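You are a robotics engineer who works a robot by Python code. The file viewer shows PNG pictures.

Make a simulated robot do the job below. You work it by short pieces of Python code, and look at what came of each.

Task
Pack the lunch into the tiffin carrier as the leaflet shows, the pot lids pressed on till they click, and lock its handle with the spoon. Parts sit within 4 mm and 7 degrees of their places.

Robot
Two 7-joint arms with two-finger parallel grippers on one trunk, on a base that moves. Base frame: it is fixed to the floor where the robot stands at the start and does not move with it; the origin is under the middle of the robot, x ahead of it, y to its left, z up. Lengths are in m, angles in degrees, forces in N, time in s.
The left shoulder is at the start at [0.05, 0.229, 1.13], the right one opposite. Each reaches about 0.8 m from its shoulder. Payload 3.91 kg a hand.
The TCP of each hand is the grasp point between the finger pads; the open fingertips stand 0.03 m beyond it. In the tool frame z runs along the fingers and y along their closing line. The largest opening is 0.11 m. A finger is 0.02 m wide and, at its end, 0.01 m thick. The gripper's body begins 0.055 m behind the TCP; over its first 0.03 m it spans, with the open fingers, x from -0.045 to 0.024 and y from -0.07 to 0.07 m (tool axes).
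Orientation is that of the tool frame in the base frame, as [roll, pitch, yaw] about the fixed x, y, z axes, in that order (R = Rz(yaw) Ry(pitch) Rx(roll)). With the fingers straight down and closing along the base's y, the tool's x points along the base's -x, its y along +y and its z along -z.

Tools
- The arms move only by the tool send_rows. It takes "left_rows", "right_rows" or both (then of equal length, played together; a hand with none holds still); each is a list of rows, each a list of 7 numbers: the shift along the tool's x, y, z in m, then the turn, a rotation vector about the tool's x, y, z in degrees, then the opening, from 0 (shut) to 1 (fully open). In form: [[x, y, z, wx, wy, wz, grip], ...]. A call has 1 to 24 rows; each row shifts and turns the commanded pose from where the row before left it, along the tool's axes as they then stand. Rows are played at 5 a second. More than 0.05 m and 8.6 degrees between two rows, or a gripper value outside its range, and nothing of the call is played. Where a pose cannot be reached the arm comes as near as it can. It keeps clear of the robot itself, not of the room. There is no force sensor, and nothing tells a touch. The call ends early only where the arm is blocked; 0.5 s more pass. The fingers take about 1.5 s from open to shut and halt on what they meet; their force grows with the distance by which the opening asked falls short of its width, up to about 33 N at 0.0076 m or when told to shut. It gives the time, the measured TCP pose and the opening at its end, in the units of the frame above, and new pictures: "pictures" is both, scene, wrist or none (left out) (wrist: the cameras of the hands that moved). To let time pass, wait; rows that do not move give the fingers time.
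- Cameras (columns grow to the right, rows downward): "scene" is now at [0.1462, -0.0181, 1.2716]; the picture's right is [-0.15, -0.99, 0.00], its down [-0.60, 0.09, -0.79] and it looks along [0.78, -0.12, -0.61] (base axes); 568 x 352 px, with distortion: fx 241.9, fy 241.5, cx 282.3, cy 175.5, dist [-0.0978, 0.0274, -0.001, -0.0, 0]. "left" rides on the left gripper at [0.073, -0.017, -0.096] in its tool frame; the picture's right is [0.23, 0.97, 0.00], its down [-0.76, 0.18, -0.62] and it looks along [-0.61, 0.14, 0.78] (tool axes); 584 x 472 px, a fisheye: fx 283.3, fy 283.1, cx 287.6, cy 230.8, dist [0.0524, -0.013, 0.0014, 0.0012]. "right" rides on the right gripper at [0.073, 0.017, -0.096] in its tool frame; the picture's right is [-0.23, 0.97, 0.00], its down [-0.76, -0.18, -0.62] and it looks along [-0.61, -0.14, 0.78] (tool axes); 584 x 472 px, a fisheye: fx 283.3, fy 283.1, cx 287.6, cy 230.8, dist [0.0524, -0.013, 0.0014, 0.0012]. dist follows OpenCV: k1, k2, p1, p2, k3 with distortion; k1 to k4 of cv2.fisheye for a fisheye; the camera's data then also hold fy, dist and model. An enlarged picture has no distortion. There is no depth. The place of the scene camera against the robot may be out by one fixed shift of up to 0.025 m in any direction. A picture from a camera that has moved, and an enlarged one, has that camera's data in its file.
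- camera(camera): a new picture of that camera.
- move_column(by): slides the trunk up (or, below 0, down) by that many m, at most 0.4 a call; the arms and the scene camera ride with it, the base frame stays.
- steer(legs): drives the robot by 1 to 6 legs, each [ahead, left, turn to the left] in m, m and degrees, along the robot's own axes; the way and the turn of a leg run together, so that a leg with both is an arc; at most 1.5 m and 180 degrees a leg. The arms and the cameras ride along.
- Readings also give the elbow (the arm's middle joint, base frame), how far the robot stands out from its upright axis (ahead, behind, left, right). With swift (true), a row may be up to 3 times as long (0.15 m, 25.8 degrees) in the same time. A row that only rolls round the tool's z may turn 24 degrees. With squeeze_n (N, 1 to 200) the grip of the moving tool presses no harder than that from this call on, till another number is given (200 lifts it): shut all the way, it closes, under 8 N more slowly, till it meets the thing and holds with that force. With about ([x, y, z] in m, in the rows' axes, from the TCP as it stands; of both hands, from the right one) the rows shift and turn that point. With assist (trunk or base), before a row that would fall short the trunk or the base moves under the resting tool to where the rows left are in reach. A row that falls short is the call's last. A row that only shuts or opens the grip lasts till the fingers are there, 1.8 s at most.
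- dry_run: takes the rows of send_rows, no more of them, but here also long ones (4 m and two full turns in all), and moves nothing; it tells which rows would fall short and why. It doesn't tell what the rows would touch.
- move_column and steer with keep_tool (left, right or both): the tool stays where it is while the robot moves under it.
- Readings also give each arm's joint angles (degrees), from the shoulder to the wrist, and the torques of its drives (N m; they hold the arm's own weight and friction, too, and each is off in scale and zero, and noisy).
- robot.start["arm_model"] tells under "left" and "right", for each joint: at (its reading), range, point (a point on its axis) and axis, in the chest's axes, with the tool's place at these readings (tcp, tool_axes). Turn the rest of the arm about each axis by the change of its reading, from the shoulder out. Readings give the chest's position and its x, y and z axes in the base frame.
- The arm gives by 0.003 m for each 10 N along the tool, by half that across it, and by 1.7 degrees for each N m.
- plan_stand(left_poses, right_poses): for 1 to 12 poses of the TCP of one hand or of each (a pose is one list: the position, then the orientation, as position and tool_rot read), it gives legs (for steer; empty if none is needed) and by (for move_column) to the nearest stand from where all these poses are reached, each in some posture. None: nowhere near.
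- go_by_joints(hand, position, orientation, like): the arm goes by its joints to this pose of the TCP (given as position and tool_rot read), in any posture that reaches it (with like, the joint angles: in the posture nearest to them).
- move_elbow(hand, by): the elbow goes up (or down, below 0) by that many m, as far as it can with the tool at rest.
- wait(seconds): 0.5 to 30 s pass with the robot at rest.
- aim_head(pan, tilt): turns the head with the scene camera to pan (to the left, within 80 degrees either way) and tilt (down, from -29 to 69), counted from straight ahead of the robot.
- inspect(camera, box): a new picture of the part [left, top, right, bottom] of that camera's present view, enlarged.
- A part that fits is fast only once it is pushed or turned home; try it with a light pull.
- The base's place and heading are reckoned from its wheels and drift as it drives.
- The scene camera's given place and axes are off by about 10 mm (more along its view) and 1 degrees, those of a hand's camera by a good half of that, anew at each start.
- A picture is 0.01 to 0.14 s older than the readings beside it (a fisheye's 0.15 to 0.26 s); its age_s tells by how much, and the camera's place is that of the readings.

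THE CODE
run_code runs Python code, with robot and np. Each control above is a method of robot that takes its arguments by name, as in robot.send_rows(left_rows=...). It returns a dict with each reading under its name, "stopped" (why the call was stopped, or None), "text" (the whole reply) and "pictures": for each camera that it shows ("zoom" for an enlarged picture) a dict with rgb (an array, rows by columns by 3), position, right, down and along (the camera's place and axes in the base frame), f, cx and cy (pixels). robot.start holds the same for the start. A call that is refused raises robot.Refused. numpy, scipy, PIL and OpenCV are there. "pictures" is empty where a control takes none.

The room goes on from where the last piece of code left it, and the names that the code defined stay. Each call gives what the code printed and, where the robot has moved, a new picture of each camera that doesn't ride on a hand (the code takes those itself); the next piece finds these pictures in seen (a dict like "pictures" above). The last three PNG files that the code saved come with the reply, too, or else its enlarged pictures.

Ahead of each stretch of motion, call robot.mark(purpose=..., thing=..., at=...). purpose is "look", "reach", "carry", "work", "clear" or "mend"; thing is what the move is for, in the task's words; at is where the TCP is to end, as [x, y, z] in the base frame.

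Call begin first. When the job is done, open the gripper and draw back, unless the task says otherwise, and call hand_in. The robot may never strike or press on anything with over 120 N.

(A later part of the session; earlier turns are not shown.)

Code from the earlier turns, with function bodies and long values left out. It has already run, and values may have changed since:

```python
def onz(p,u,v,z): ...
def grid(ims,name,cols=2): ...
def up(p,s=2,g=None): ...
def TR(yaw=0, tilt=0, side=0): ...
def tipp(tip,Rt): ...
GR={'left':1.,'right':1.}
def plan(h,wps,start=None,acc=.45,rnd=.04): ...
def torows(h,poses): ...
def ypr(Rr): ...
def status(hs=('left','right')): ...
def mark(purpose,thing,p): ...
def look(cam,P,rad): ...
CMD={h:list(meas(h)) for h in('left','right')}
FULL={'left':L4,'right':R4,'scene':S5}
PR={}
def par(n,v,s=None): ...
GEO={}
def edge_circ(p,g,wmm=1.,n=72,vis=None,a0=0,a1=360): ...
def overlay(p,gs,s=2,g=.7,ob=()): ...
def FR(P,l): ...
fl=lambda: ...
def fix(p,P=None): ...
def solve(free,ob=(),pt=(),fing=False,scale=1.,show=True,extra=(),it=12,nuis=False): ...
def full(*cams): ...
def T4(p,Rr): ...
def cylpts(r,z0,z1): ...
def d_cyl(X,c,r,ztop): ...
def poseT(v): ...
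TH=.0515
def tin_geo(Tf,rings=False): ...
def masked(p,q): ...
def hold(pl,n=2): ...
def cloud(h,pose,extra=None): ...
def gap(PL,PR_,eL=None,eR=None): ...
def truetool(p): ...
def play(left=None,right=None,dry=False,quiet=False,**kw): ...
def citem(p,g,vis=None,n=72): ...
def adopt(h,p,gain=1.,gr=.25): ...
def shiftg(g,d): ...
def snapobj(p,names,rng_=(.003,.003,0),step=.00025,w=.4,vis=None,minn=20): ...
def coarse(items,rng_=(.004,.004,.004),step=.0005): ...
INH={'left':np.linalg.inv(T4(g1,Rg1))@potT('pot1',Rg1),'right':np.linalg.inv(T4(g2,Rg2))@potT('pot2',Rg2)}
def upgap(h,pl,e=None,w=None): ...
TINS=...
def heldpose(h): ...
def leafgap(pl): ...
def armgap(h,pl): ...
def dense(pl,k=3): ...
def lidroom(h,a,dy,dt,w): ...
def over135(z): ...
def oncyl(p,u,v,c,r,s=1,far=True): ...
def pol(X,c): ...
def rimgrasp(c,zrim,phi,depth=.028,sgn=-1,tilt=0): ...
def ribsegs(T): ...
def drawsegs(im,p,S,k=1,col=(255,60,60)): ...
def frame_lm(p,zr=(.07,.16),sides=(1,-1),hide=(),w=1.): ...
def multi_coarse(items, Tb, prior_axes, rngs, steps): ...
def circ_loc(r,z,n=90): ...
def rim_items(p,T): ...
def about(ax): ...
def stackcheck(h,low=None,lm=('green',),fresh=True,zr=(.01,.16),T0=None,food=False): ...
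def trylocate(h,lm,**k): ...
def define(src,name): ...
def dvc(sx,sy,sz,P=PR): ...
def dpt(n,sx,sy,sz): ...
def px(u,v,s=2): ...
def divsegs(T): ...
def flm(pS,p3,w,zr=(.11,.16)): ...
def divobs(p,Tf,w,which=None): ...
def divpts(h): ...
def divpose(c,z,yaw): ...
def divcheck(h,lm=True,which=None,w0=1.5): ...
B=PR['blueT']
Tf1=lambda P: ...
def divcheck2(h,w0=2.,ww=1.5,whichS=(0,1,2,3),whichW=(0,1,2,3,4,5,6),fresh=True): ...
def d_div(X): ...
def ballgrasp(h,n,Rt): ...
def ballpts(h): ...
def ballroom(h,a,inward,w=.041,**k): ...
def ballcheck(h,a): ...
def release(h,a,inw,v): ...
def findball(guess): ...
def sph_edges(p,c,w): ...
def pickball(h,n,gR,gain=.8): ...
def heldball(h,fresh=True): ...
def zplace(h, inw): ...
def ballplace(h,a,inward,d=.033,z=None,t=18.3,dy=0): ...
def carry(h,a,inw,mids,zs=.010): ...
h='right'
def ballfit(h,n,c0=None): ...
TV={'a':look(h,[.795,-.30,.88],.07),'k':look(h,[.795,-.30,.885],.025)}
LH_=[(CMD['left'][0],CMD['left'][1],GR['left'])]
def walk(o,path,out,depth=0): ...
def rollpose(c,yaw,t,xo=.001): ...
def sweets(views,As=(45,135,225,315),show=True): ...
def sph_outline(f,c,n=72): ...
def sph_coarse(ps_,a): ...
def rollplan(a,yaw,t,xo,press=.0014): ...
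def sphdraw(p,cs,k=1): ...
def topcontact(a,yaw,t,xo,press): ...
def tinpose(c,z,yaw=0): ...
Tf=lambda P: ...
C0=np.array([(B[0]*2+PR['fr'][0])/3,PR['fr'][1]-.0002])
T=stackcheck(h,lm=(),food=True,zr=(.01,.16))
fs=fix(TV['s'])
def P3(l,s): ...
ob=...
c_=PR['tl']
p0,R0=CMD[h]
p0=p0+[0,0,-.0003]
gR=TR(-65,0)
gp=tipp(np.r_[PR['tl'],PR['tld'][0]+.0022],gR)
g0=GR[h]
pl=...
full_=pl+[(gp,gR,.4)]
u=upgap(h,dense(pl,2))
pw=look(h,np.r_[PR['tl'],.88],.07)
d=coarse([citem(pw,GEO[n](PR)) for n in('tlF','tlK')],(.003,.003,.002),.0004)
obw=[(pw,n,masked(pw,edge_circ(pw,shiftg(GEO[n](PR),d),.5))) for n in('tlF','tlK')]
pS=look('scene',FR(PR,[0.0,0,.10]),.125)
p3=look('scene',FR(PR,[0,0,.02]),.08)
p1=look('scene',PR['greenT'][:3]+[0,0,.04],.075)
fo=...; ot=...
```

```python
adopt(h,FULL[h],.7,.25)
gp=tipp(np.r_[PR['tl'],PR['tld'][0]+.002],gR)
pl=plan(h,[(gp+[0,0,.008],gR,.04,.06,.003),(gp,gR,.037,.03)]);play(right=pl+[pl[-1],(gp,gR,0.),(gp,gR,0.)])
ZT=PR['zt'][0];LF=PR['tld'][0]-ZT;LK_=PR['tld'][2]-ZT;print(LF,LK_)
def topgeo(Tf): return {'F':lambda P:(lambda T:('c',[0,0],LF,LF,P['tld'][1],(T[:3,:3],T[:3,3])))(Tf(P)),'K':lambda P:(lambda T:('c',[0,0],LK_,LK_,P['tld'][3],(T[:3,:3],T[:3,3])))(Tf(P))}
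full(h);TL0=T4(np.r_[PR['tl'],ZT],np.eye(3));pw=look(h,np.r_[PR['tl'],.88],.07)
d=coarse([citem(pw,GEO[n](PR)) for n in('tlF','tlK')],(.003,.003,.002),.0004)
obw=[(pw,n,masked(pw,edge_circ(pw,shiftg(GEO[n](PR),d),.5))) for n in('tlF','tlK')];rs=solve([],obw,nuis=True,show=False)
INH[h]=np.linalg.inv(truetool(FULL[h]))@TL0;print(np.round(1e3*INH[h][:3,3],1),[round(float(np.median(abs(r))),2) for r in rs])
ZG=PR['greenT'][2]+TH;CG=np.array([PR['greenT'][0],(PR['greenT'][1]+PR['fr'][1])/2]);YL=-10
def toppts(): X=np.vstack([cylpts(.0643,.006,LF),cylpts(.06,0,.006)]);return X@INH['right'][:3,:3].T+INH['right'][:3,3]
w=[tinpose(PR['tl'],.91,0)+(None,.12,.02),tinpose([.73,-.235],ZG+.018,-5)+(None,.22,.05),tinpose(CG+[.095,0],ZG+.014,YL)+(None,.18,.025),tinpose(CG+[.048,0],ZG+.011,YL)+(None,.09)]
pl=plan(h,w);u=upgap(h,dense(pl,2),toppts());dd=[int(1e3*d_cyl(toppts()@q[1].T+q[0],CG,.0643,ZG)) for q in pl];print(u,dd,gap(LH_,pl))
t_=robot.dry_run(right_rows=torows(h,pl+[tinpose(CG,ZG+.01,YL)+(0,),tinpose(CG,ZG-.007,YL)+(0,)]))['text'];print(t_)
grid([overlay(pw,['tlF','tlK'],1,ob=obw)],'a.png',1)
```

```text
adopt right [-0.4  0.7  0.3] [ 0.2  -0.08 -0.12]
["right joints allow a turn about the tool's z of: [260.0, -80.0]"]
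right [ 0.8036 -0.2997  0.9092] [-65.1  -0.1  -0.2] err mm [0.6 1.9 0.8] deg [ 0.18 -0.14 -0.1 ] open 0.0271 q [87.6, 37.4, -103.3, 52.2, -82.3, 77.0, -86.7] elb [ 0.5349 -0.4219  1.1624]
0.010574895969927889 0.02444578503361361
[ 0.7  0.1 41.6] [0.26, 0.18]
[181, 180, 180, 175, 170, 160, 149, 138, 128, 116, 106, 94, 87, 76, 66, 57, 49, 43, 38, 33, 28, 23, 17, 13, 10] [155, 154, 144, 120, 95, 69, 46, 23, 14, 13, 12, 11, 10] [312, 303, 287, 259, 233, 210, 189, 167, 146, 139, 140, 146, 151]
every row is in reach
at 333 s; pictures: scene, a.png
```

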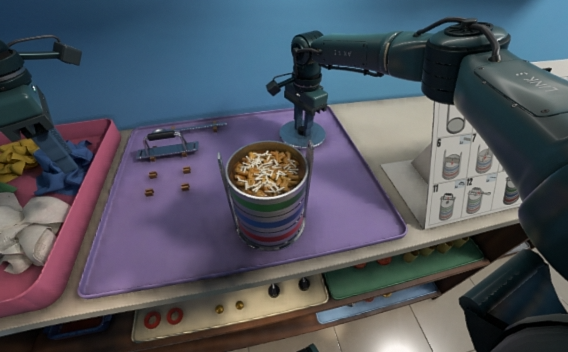

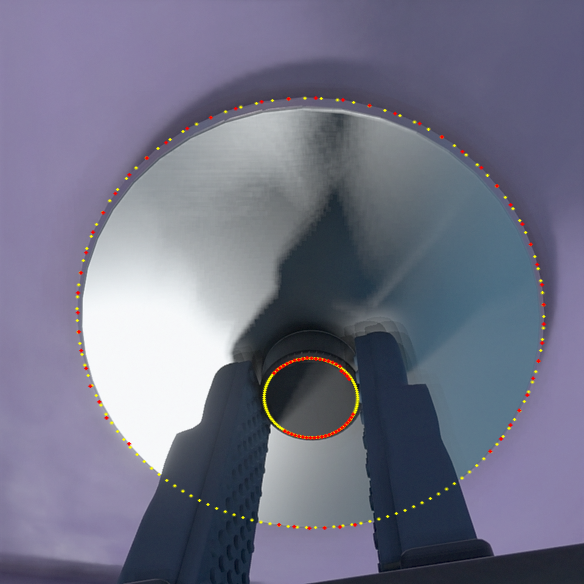

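```python
import inspect as _insp
for q in pl: print(np.round(q[0],4),ypr(q[1]))
print(upgap('right',pl,toppts()))
mark('carry','top lid',tinpose(CG,ZG-.006,YL)[0])
play(right=hold(pl,3))
status(['right'])
ims=full('scene','right')
Hp=heldpose('right');print(Hp)
z1=look('scene',np.r_[CG+[.025,0],ZG+.012],.11)
grid([up(FULL['right'],1.5,.7),up(z1,1,.7)],'a.png')
```

```text
[ 0.803  -0.3018  0.9219] [-65.04  -0.05  -0.06]
[ 0.8021 -0.3014  0.9439] [-65.11  -0.12  -0.15]
[ 0.7943 -0.2944  0.9663] [-65.73  -0.14  -0.18]
[ 0.7761 -0.2778  0.9968] [-66.98  -0.14  -0.18]
[ 0.757  -0.2604  1.0288] [-68.29  -0.14  -0.18]
[ 0.7361 -0.2417  1.0563] [-69.6   -0.14  -0.18]
[ 0.7142 -0.223   1.069 ] [-71.    -0.14  -0.18]
[ 0.6897 -0.2026  1.0718] [-72.58  -0.14  -0.18]
[ 0.6639 -0.1815  1.0705] [-74.15  -0.14  -0.18]
[ 0.6445 -0.1712  1.0695] [-75.13  -0.14  -0.18]
[ 0.6288 -0.1682  1.0685] [-75.13  -0.14  -0.18]
[ 0.612  -0.168   1.0675] [-75.13  -0.14  -0.18]
[ 0.6007 -0.168   1.0667] [-75.13  -0.14  -0.18]
[181, 180, 170, 149, 128, 106, 87, 66, 49, 38, 28, 17, 10]
["right joints allow a turn about the tool's z of: [210.0, -140.0]"]
right [ 0.5993 -0.1661  1.0692] [-75.2  -0.1   0.2] err mm [-1.3  1.9  2.5] deg [-0.14  0.36 -0.07] open 0.0271 q [110.5, 43.3, -100.6, 107.0, -74.6, 89.2, -28.7] elb [ 0.5099 -0.455   1.2573]
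right [ 0.5993 -0.1661  1.0692] [-75.2  -0.1   0.2] err mm [-1.3  1.9  2.5] deg [-0.14  0.36 -0.07] open 0.0271 q [110.5, 43.3, -100.6, 107.0, -74.6, 89.2, -28.7] elb [ 0.5099 -0.455   1.2573]
[[ 0.9848  0.1738  0.0054  0.5998]
 [-0.1738  0.9848  0.0016 -0.1669]
 [-0.005  -0.0025  1.      1.026 ]
 [ 0.      0.      0.      1.    ]]
at 336 s; pictures: scene, a.png
```

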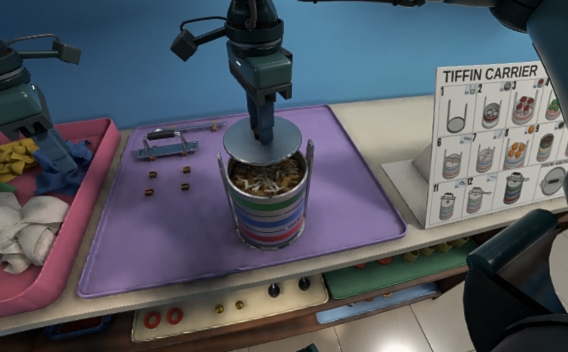

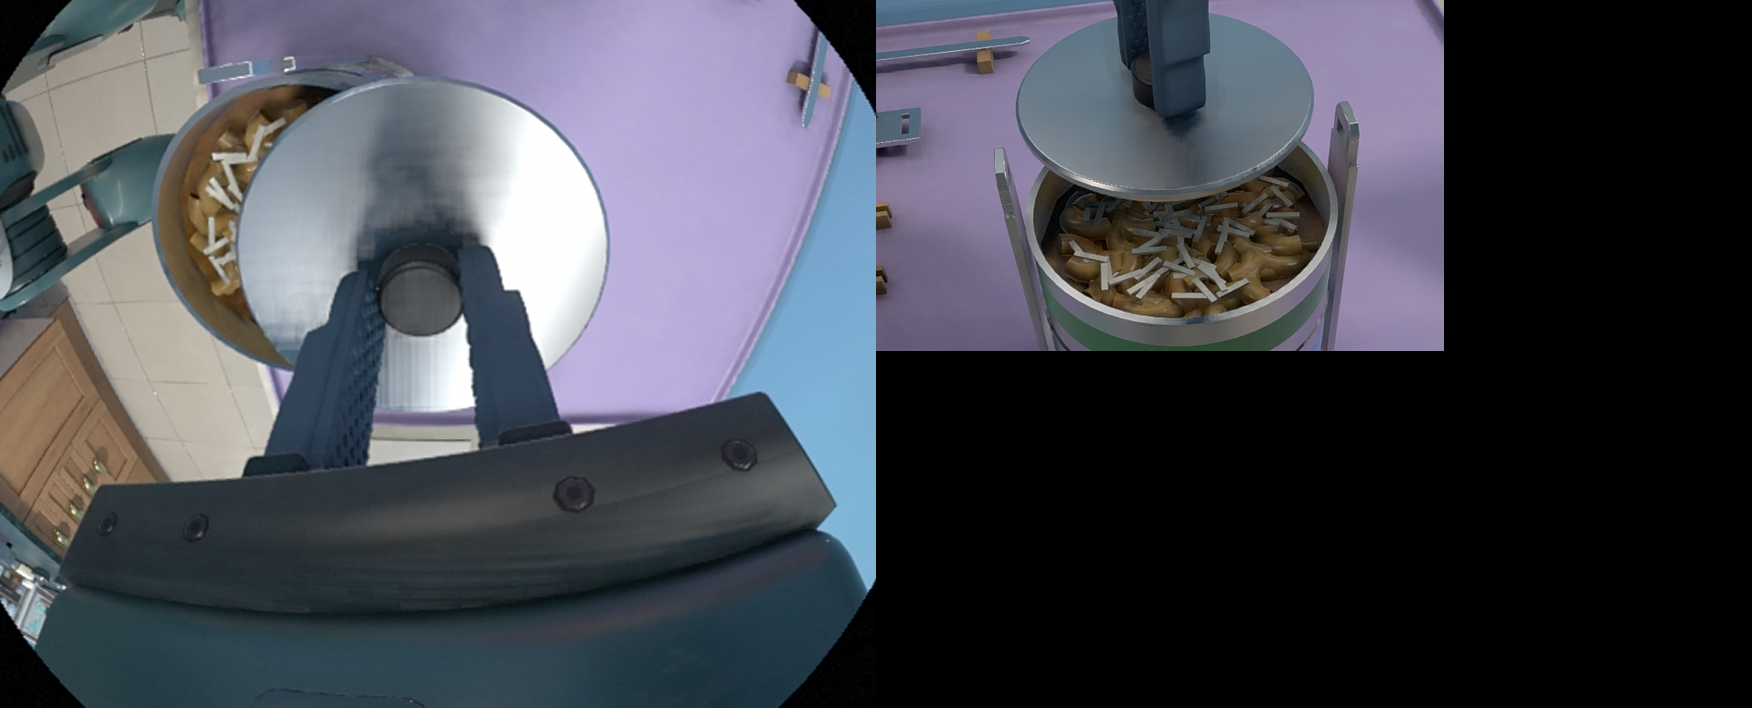

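```python
print(PR['tld'],LF,LK_, TINS, list(GEO.keys()))
print(GEO['greenO'](PR),GEO['greenIn'](PR))
```

```text
    wl=trylocate(h,lm)
    Tb=heldpose(h) if T0 is None else T0
    hide=[('c',Tb[:2,3],Tb[2,3],Tb[2,3]+TH,.066)]
    pS=look('scene',FR(PR,[0.01,0,.10]),.125);p1=look('scene',Tb[:3,3]+[0,0,.035],.08);p2=look(h,Tb[:3,3]+[0,0,.04],.075);p3=look('scene',FR(PR,[0,0,.02]),.08)
[0.8764 0.0627 0.8903 0.012 ] 0.010574895969927889 0.02444578503361361 {'green': (['greenO', 'greenIn'], <function <lambda> at 0x7fd2545802c0>)} ['lidA', 'lidB', 'lidC', 'lidD', 'ball1', 'ball2', 'ball3', 'ball4', 'red', 'redI', 'blue', 'blueI', 'green', 'greenI', 'ring0', 'ring1', 'ring2', 'ring3', 'pot1', 'pot2', 'pot3', 'pot4', 'fring', 'fringI', 'flange', 'pot1I', 'pot2I', 'pot3I', 'pot4I', 'redO', 'redIn', 'rr0', 'rr1', 'rr2', 'rr3', 'blueO', 'blueIn', 'hb', 'tlF', 'tlK', 'greenO', 'greenIn']
('c', [0, 0], 0.0515, 0.0515, 0.0642, (array([[ 1.    , -0.    , -0.0005],
       [-0.    ,  1.    , -0.0002],
       [ 0.0005,  0.0002,  1.    ]]), array([ 0.5526, -0.1671,  0.9627]))) ('c', [0, 0], 0.0515, 0.0515, 0.0611, (array([[ 1.    , -0.    , -0.0005],
       [-0.    ,  1.    , -0.0002],
       [ 0.0005,  0.0002,  1.    ]]), array([ 0.5526, -0.1671,  0.9627])))
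at 336 s; pictures: none, as the robot has not moved
```

```python
Tb=heldpose('right')
t1=look('scene',Tb[:3,3]+[-.005,0,.008],.07);t2=look('right',Tb[:3,3]+[0,0,.01],.072);tS=look('scene',FR(PR,[0.0,0,.10]),.125);t3=look('scene',np.r_[CG,ZG+.005],.075)
G=topgeo(lambda P:Tb)
def outer(T,z,r=.0643): return ('c',[0,0],z,z,r,(T[:3,:3],T[:3,3]))
ims=[overlay(p,[g(PR) for g in G.values()]+['greenO']+fl(),1.5) for p in (t1,t2)]+[up(t1,1.5,.7),up(t2,1.5,.7)]
grid(ims,'a.png',2)
print(t1['rgb'].shape,t2['rgb'].shape)
```

```text
(351, 568, 3) (584, 584, 3)
at 336 s; pictures: a.png
```

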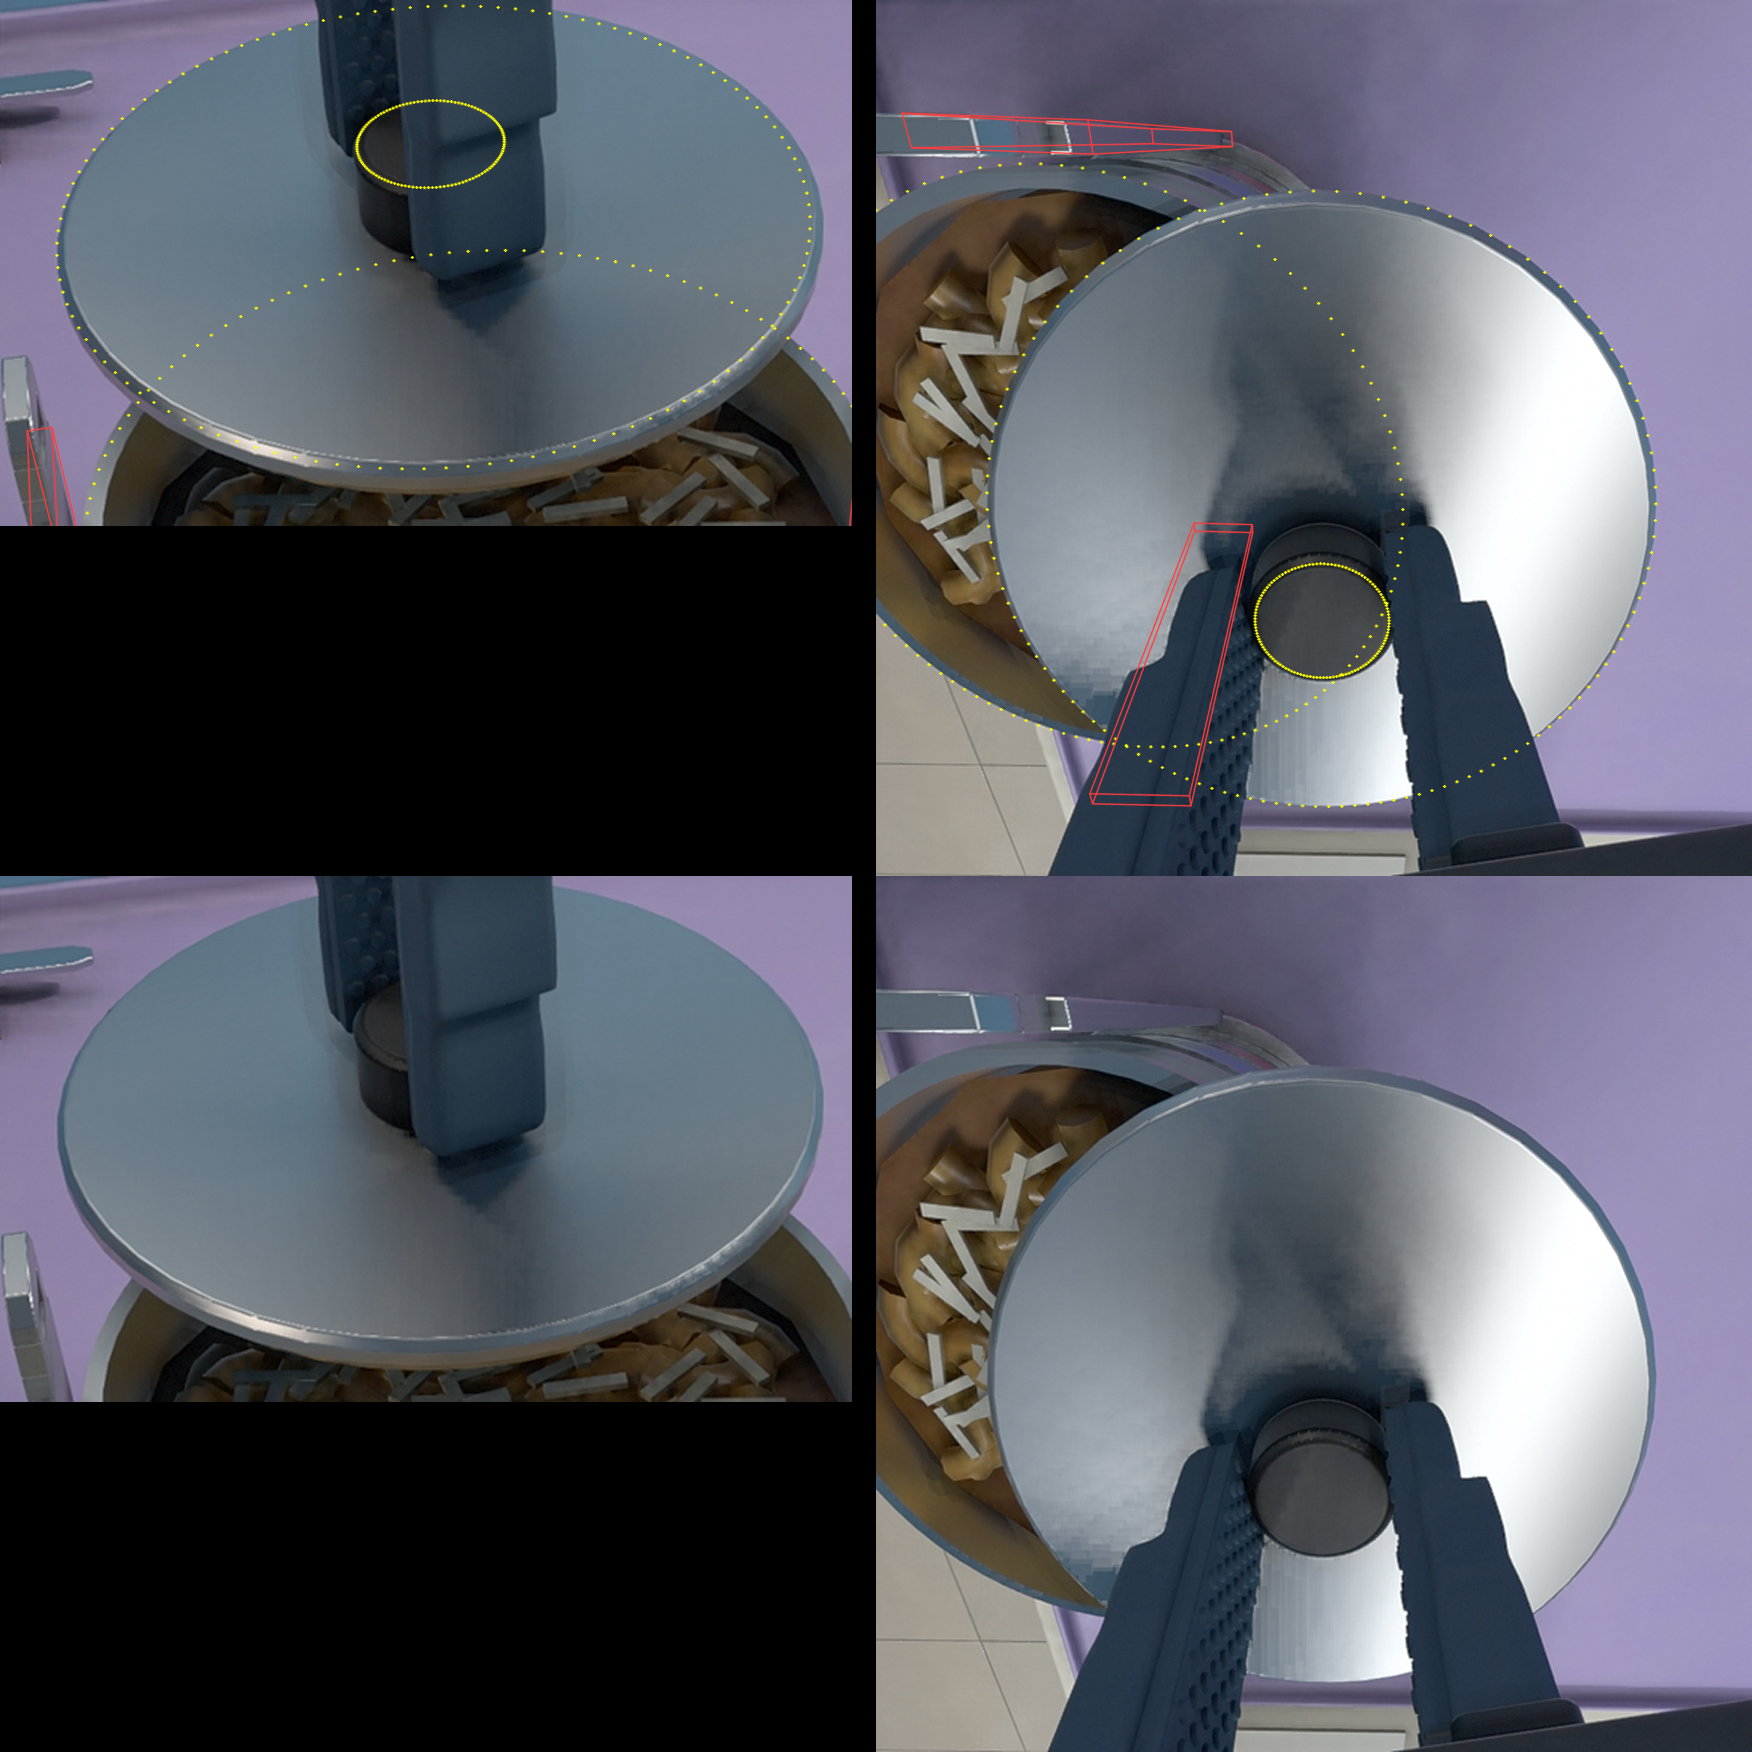

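```python
define('''
def topG(Tf):
    def mk(z0,z1,r): return lambda P:(lambda T:('c',[0,0],z0(P),z1(P),r(P),(T[:3,:3],T[:3,3])))(Tf(P))
    return {'O':mk(lambda P:P['tlo'][0],lambda P:P['tlo'][1],lambda P:P['tlo'][2]),'F':mk(lambda P:LF,lambda P:LF,lambda P:P['tlo'][3]),'K':mk(lambda P:LK_,lambda P:LK_,lambda P:P['tld'][3])}
def topcheck(h='right',fresh=True,free=(),T0=None,ws=(1.,.6,.4),green=True):
    if fresh: full(h,'scene')
    Tb=heldpose(h) if T0 is None else T0
    p1=look('scene',Tb[:3,3]+[-.008,0,.008],.075);p2=look(h,Tb[:3,3]+[-.0,0,.01],.08);pS=look('scene',FR(PR,[0.0,0,.10]),.125);p3=look('scene',FR(PR,[0,0,.02]),.08);p4=look(h,np.r_[CG,ZG],.075);p5=look('scene',np.r_[CG,ZG],.075)
    par('obj',np.zeros(6),[.003,.003,.003,.006,.006,.0005]);Tf=lambda P:T4(Tb[:3,3]+P['obj'][:3],Tb[:3,:3]@cv2.Rodrigues(P['obj'][3:])[0]);G=topG(Tf)
    for w in(2,1,.6): fo=flm(pS,p3,w,(.02,.13));solve([],fo,nuis=True,show=False)
    for w in ws:
        hide=[(lambda g:g[:4]+(g[4]+.002,)+g[5:])(G['O'](PR))]
        ob=[]
        if green:
            for p in(p4,p5):
                for n in('greenO','greenIn'):
                    g=GEO[n](PR);vis=(lambda f,X:((X-X.mean(0))@(f['position']-X.mean(0))*(1 if n=='greenIn' else -1)>-1))
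                    q=masked(p,occl(p,edge_circ(p,g,w),hide))
                    if len(q)>8: ob.append((p,n,q))
        ol=[]
        for p in(p1,p2):
            q=masked(p,edge_sil(p,G['O'](PR),w*1.5 if p is p1 else w))
            if p is p1: q=q[np.abs(q[:,0]-proj(fix(p),Tf(PR)[:3,3]+[0,0,.03])[0,0])>.02*p['f']/.42*1.2+0*q[:,1]] if False else q
            if len(q)>8: ol.append((p,G['O'],q))
        q=masked(p2,edge_circ(p2,G['K'](PR),.5,48))
        if len(q)>8: ol.append((p2,G['K'],q))
        rs=solve(['obj']+list(free),ol+ob+fo,nuis=True,show=list(free),scale=.7)
    T=Tf(PR);INH[h]=np.linalg.inv(truetool(FULL[h]))@T
    print('lid',T[:3,3],'- CG',np.round(1e3*(T[:3,3]-np.r_[CG,ZG]),1),np.round(Rot.from_matrix(T[:3,:3]).as_euler('xyz',degrees=True),2),'res',[round(float(np.median(abs(r))),2) for r in rs],'true-CMD',np.round(1e3*(truetool(FULL[h])[:3,3]-CMD[h][0]),1),'inh',np.round(1e3*INH[h][:3,3],1))
    grid([overlay(p,[g(PR) for g in G.values()]+['greenO','greenIn']+fl(),1.4,ob=ol+ob+fo) for p in(p1,p5,p2,p4)],'a.png',2);return T
''','topcheck')
par('tlo',[LF-.004,LF-.0013,.0643,.0627],[.001,.0005,.0003,.0005])
T=topcheck(fresh=False,free=['tlo'])
```

```text
tlo [0.0065 0.0088 0.0643 0.0627] +- [0.5 0.3 0.2 0.5]
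res med 0.18 p90 1.03
tlo [0.0064 0.0089 0.0643 0.0627] +- [0.5 0.3 0.2 0.5]
res med 0.17 p90 0.86
tlo [0.0063 0.009  0.0642 0.0627] +- [0.5 0.3 0.1 0.5]
res med 0.16 p90 0.79
lid [ 0.5995 -0.1673  1.0257] - CG [46.8 -0.2 11.5] [ -0.55   0.07 -10.01] res [0.39, 0.53, 0.45, 0.08, 0.07, 0.07, 0.07, 0.64, 0.13, 0.23, 1.35, 0.19] true-CMD [-0.5  0.5  1.5] inh [ 0.2 -0.5 42.5]
at 336 s; pictures: a.png
```

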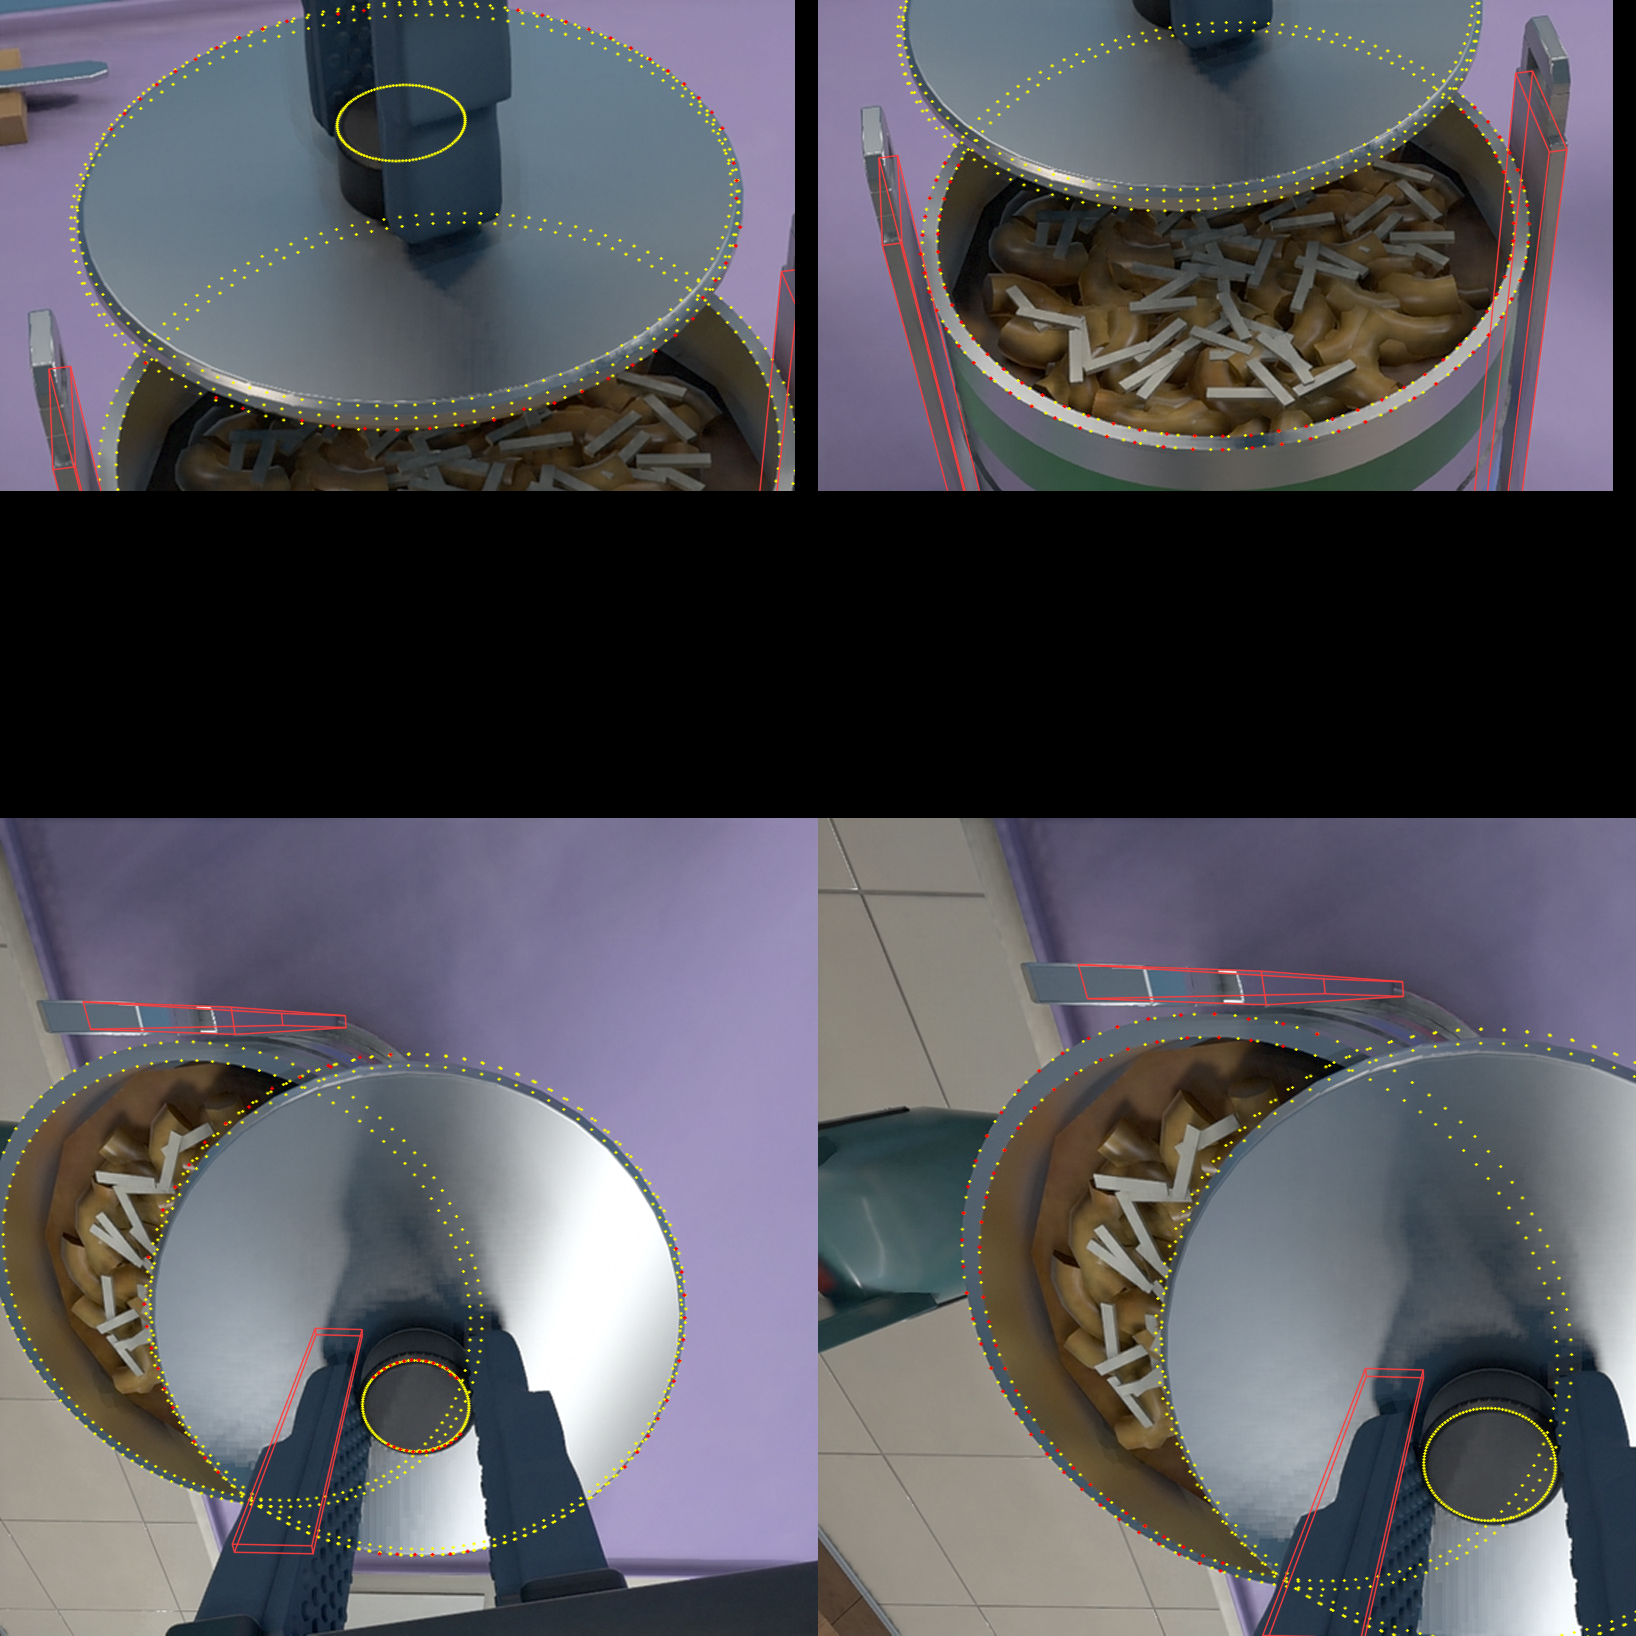

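```python
par('tlo',[LF-.003,LF-.0013,.0643,.0627],[.001,.0005,.0005,.0005])
T=topcheck(fresh=False,free=['tlo'],ws=(3,2.5,2,1.5,1,.6,.4))
```

```text
tlo [0.0073 0.0097 0.0641 0.0627] +- [0.5 0.2 0.2 0.5]
res med 0.17 p90 1.55
tlo [0.0074 0.0096 0.0643 0.0627] +- [0.5 0.3 0.2 0.5]
res med 0.14 p90 0.97
tlo [0.0075 0.0096 0.0643 0.0627] +- [0.5 0.2 0.2 0.5]
res med 0.15 p90 0.68
tlo [0.0074 0.0095 0.0643 0.0627] +- [0.5 0.2 0.2 0.5]
res med 0.14 p90 0.65
tlo [0.0072 0.0094 0.0643 0.0627] +- [0.5 0.2 0.2 0.5]
res med 0.13 p90 0.64
tlo [0.007  0.0092 0.0642 0.0627] +- [0.5 0.2 0.2 0.5]
res med 0.13 p90 0.65
tlo [0.0069 0.0091 0.0641 0.0627] +- [0.5 0.2 0.2 0.5]
res med 0.13 p90 0.65
lid [ 0.5998 -0.1683  1.0254] - CG [47.2 -1.1 11.2] [ -0.21   0.12 -10.01] res [0.18, 0.23, 0.96, 0.07, 0.1, 0.08, 0.07, 0.58, 0.11, 0.19, 1.27, 0.21] true-CMD [-0.5  0.5  1.5] inh [-0.7 -0.4 42.9]
at 336 s; pictures: a.png
```

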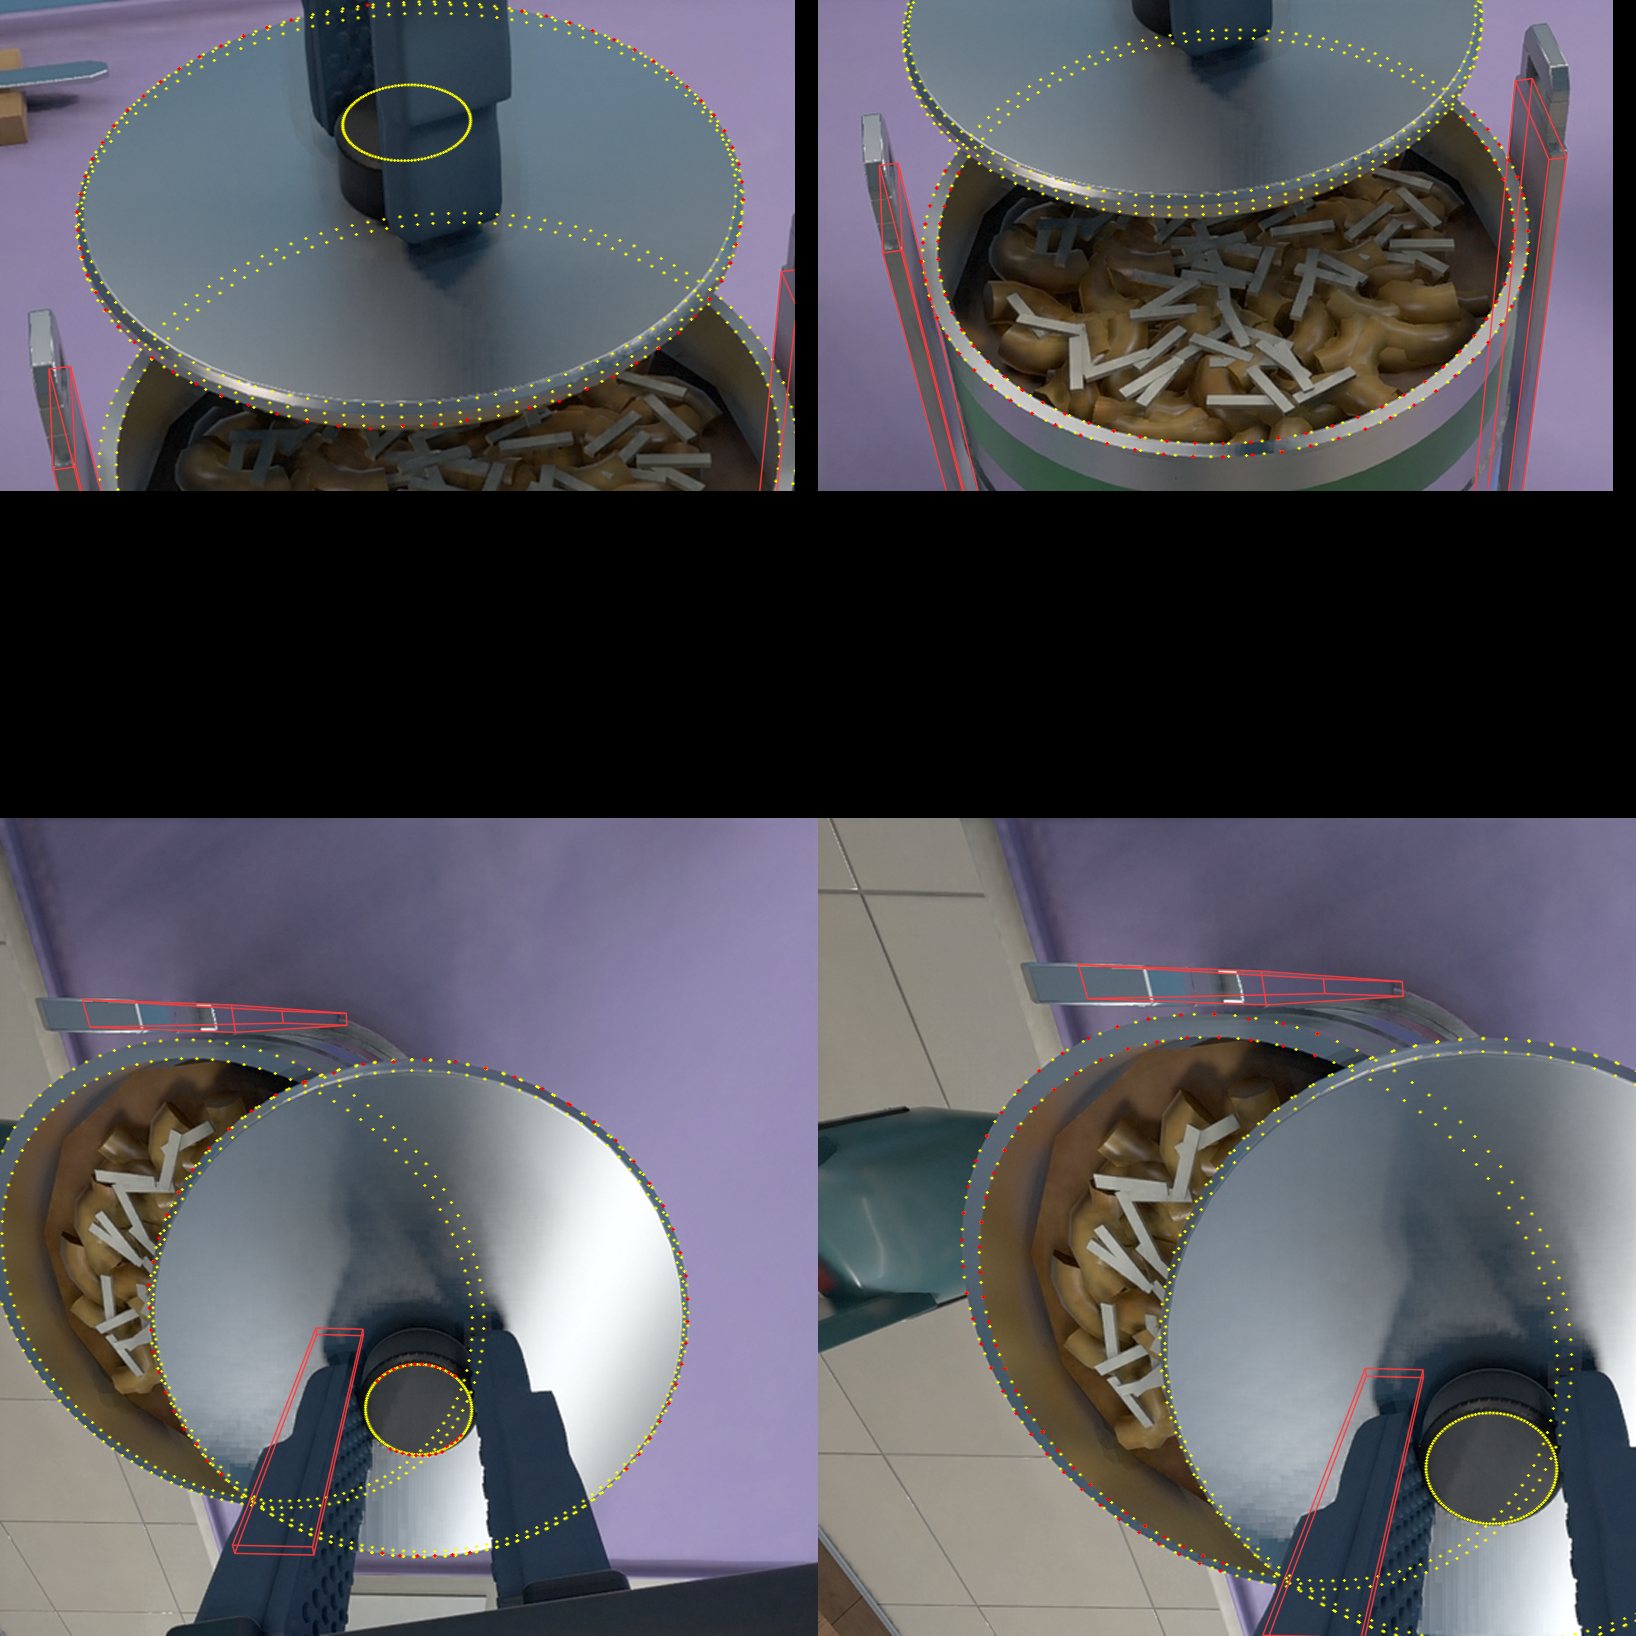

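```python
adopt('right',FULL['right'],.75)
w1=tinpose(CG+[.036,0],ZG+.009,YL);w2=tinpose(CG,ZG+.0045,YL)
pl=plan('right',[(w1[0],w1[1],None,.06),(w2[0],w2[1],None,.05)])
print(upgap('right',pl))
play(right=hold(pl,3));status(['right'])
T=topcheck(ws=(2,1.5,1,.6,.4))
```

```text
adopt right [-0.5  0.5  1.5] [-0.09  0.28 -0.03]
[49, 48, 48, 48, 49]
["right joints allow a turn about the tool's z of: [210.0, -150.0]"]
right [ 0.5527 -0.1675  1.0623] [-75.2  -0.1   0.2] err mm [-0.1 -0.9  0.7] deg [-0.24  0.23 -0.04] open 0.0271 q [110.8, 45.1, -99.7, 117.1, -74.5, 88.0, -20.4] elb [ 0.5076 -0.4616  1.2571]
right [ 0.5527 -0.1675  1.0623] [-75.2  -0.1   0.2] err mm [-0.1 -0.9  0.7] deg [-0.24  0.23 -0.04] open 0.0271 q [110.8, 45.1, -99.7, 117.1, -74.5, 88.0, -20.4] elb [ 0.5076 -0.4616  1.2571]
lid [ 0.5527 -0.1673  1.0189] - CG [ 0.  -0.1  4.7] [-0.12  0.16 -9.98] res [0.08, 0.18, 0.65, 0.05, 0.05, 0.56, 0.09, 0.05, 0.8, 0.18] true-CMD [ 0.1 -0.1  0.3] inh [-0.7 -0.4 43. ]
at 338 s; pictures: scene, a.png
```

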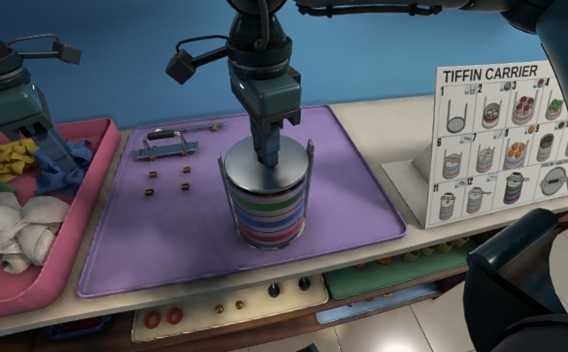

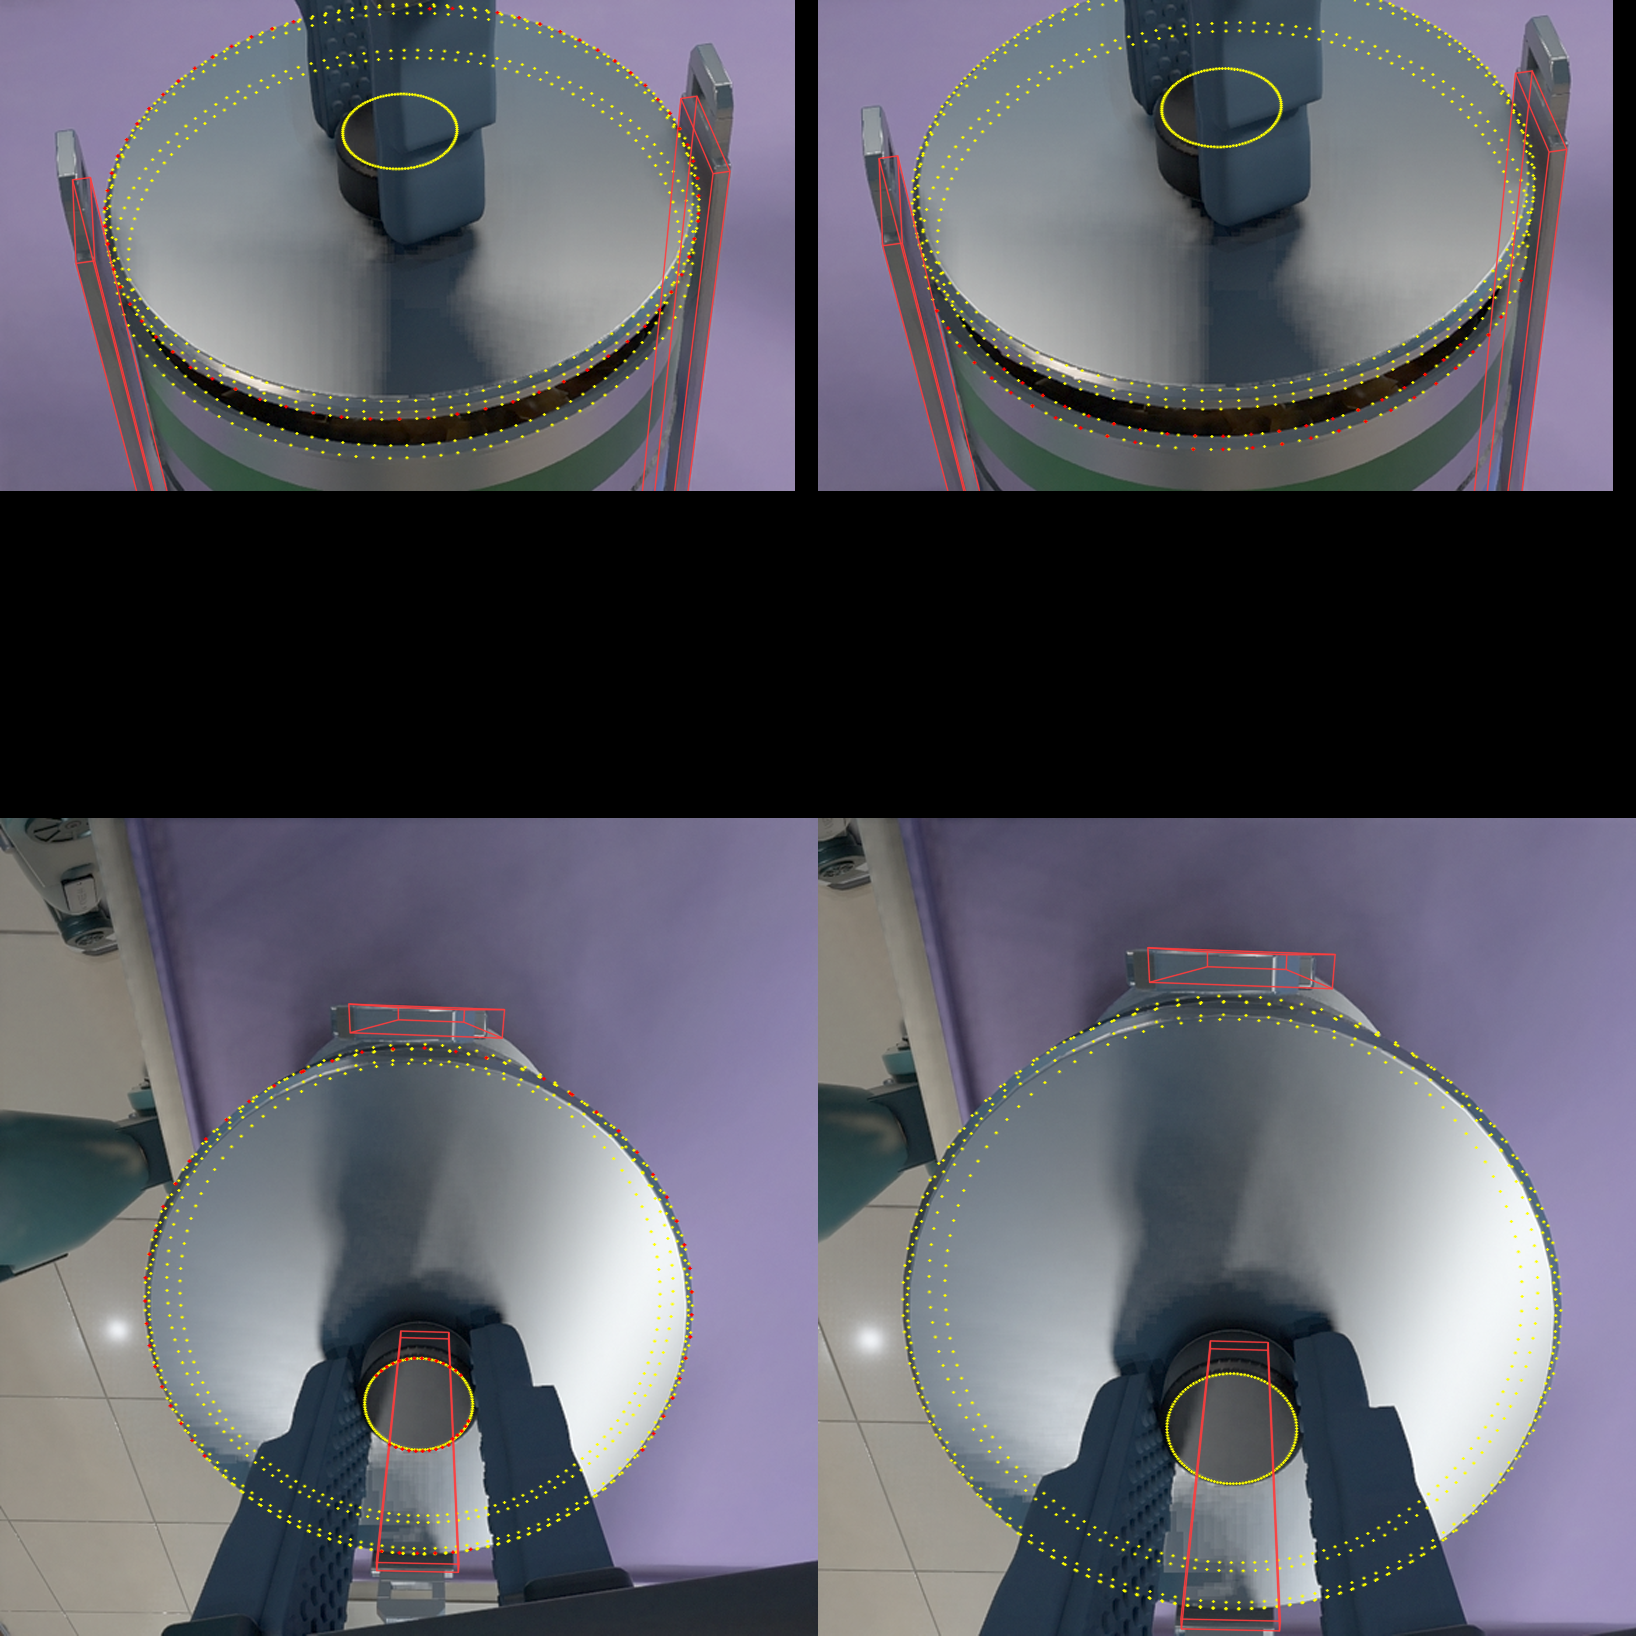

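```python
print({k:PR[k] for k in PR if k.startswith('fr') or k in('sd','fd','tab')})
TB={}
TB['rL']=look('right',FR(PR,[0,.068,.172]),.02);TB['rR']=look('right',FR(PR,[0,-.068,.165]),.03)
TB['sL']=look('scene',FR(PR,[0,.068,.172]),.02);TB['sR']=look('scene',FR(PR,[0,-.068,.172]),.02)
grid([overlay(TB[k],fl(),1.4) for k in('rL','rR','sL','sR')],'a.png',2)
print(fix(TB['rL'])['position'])
```

```text
{'fr': array([ 0.5529, -0.1672,  0.8658, -0.0008]), 'fd': array([0.0699, 0.0038, 0.0129, 0.1646, 0.1828, 0.0068]), 'fring': array([0.5283, 0.5541, 0.0614])}
[ 0.5543 -0.0977  1.152 ]
at 338 s; pictures: a.png
```

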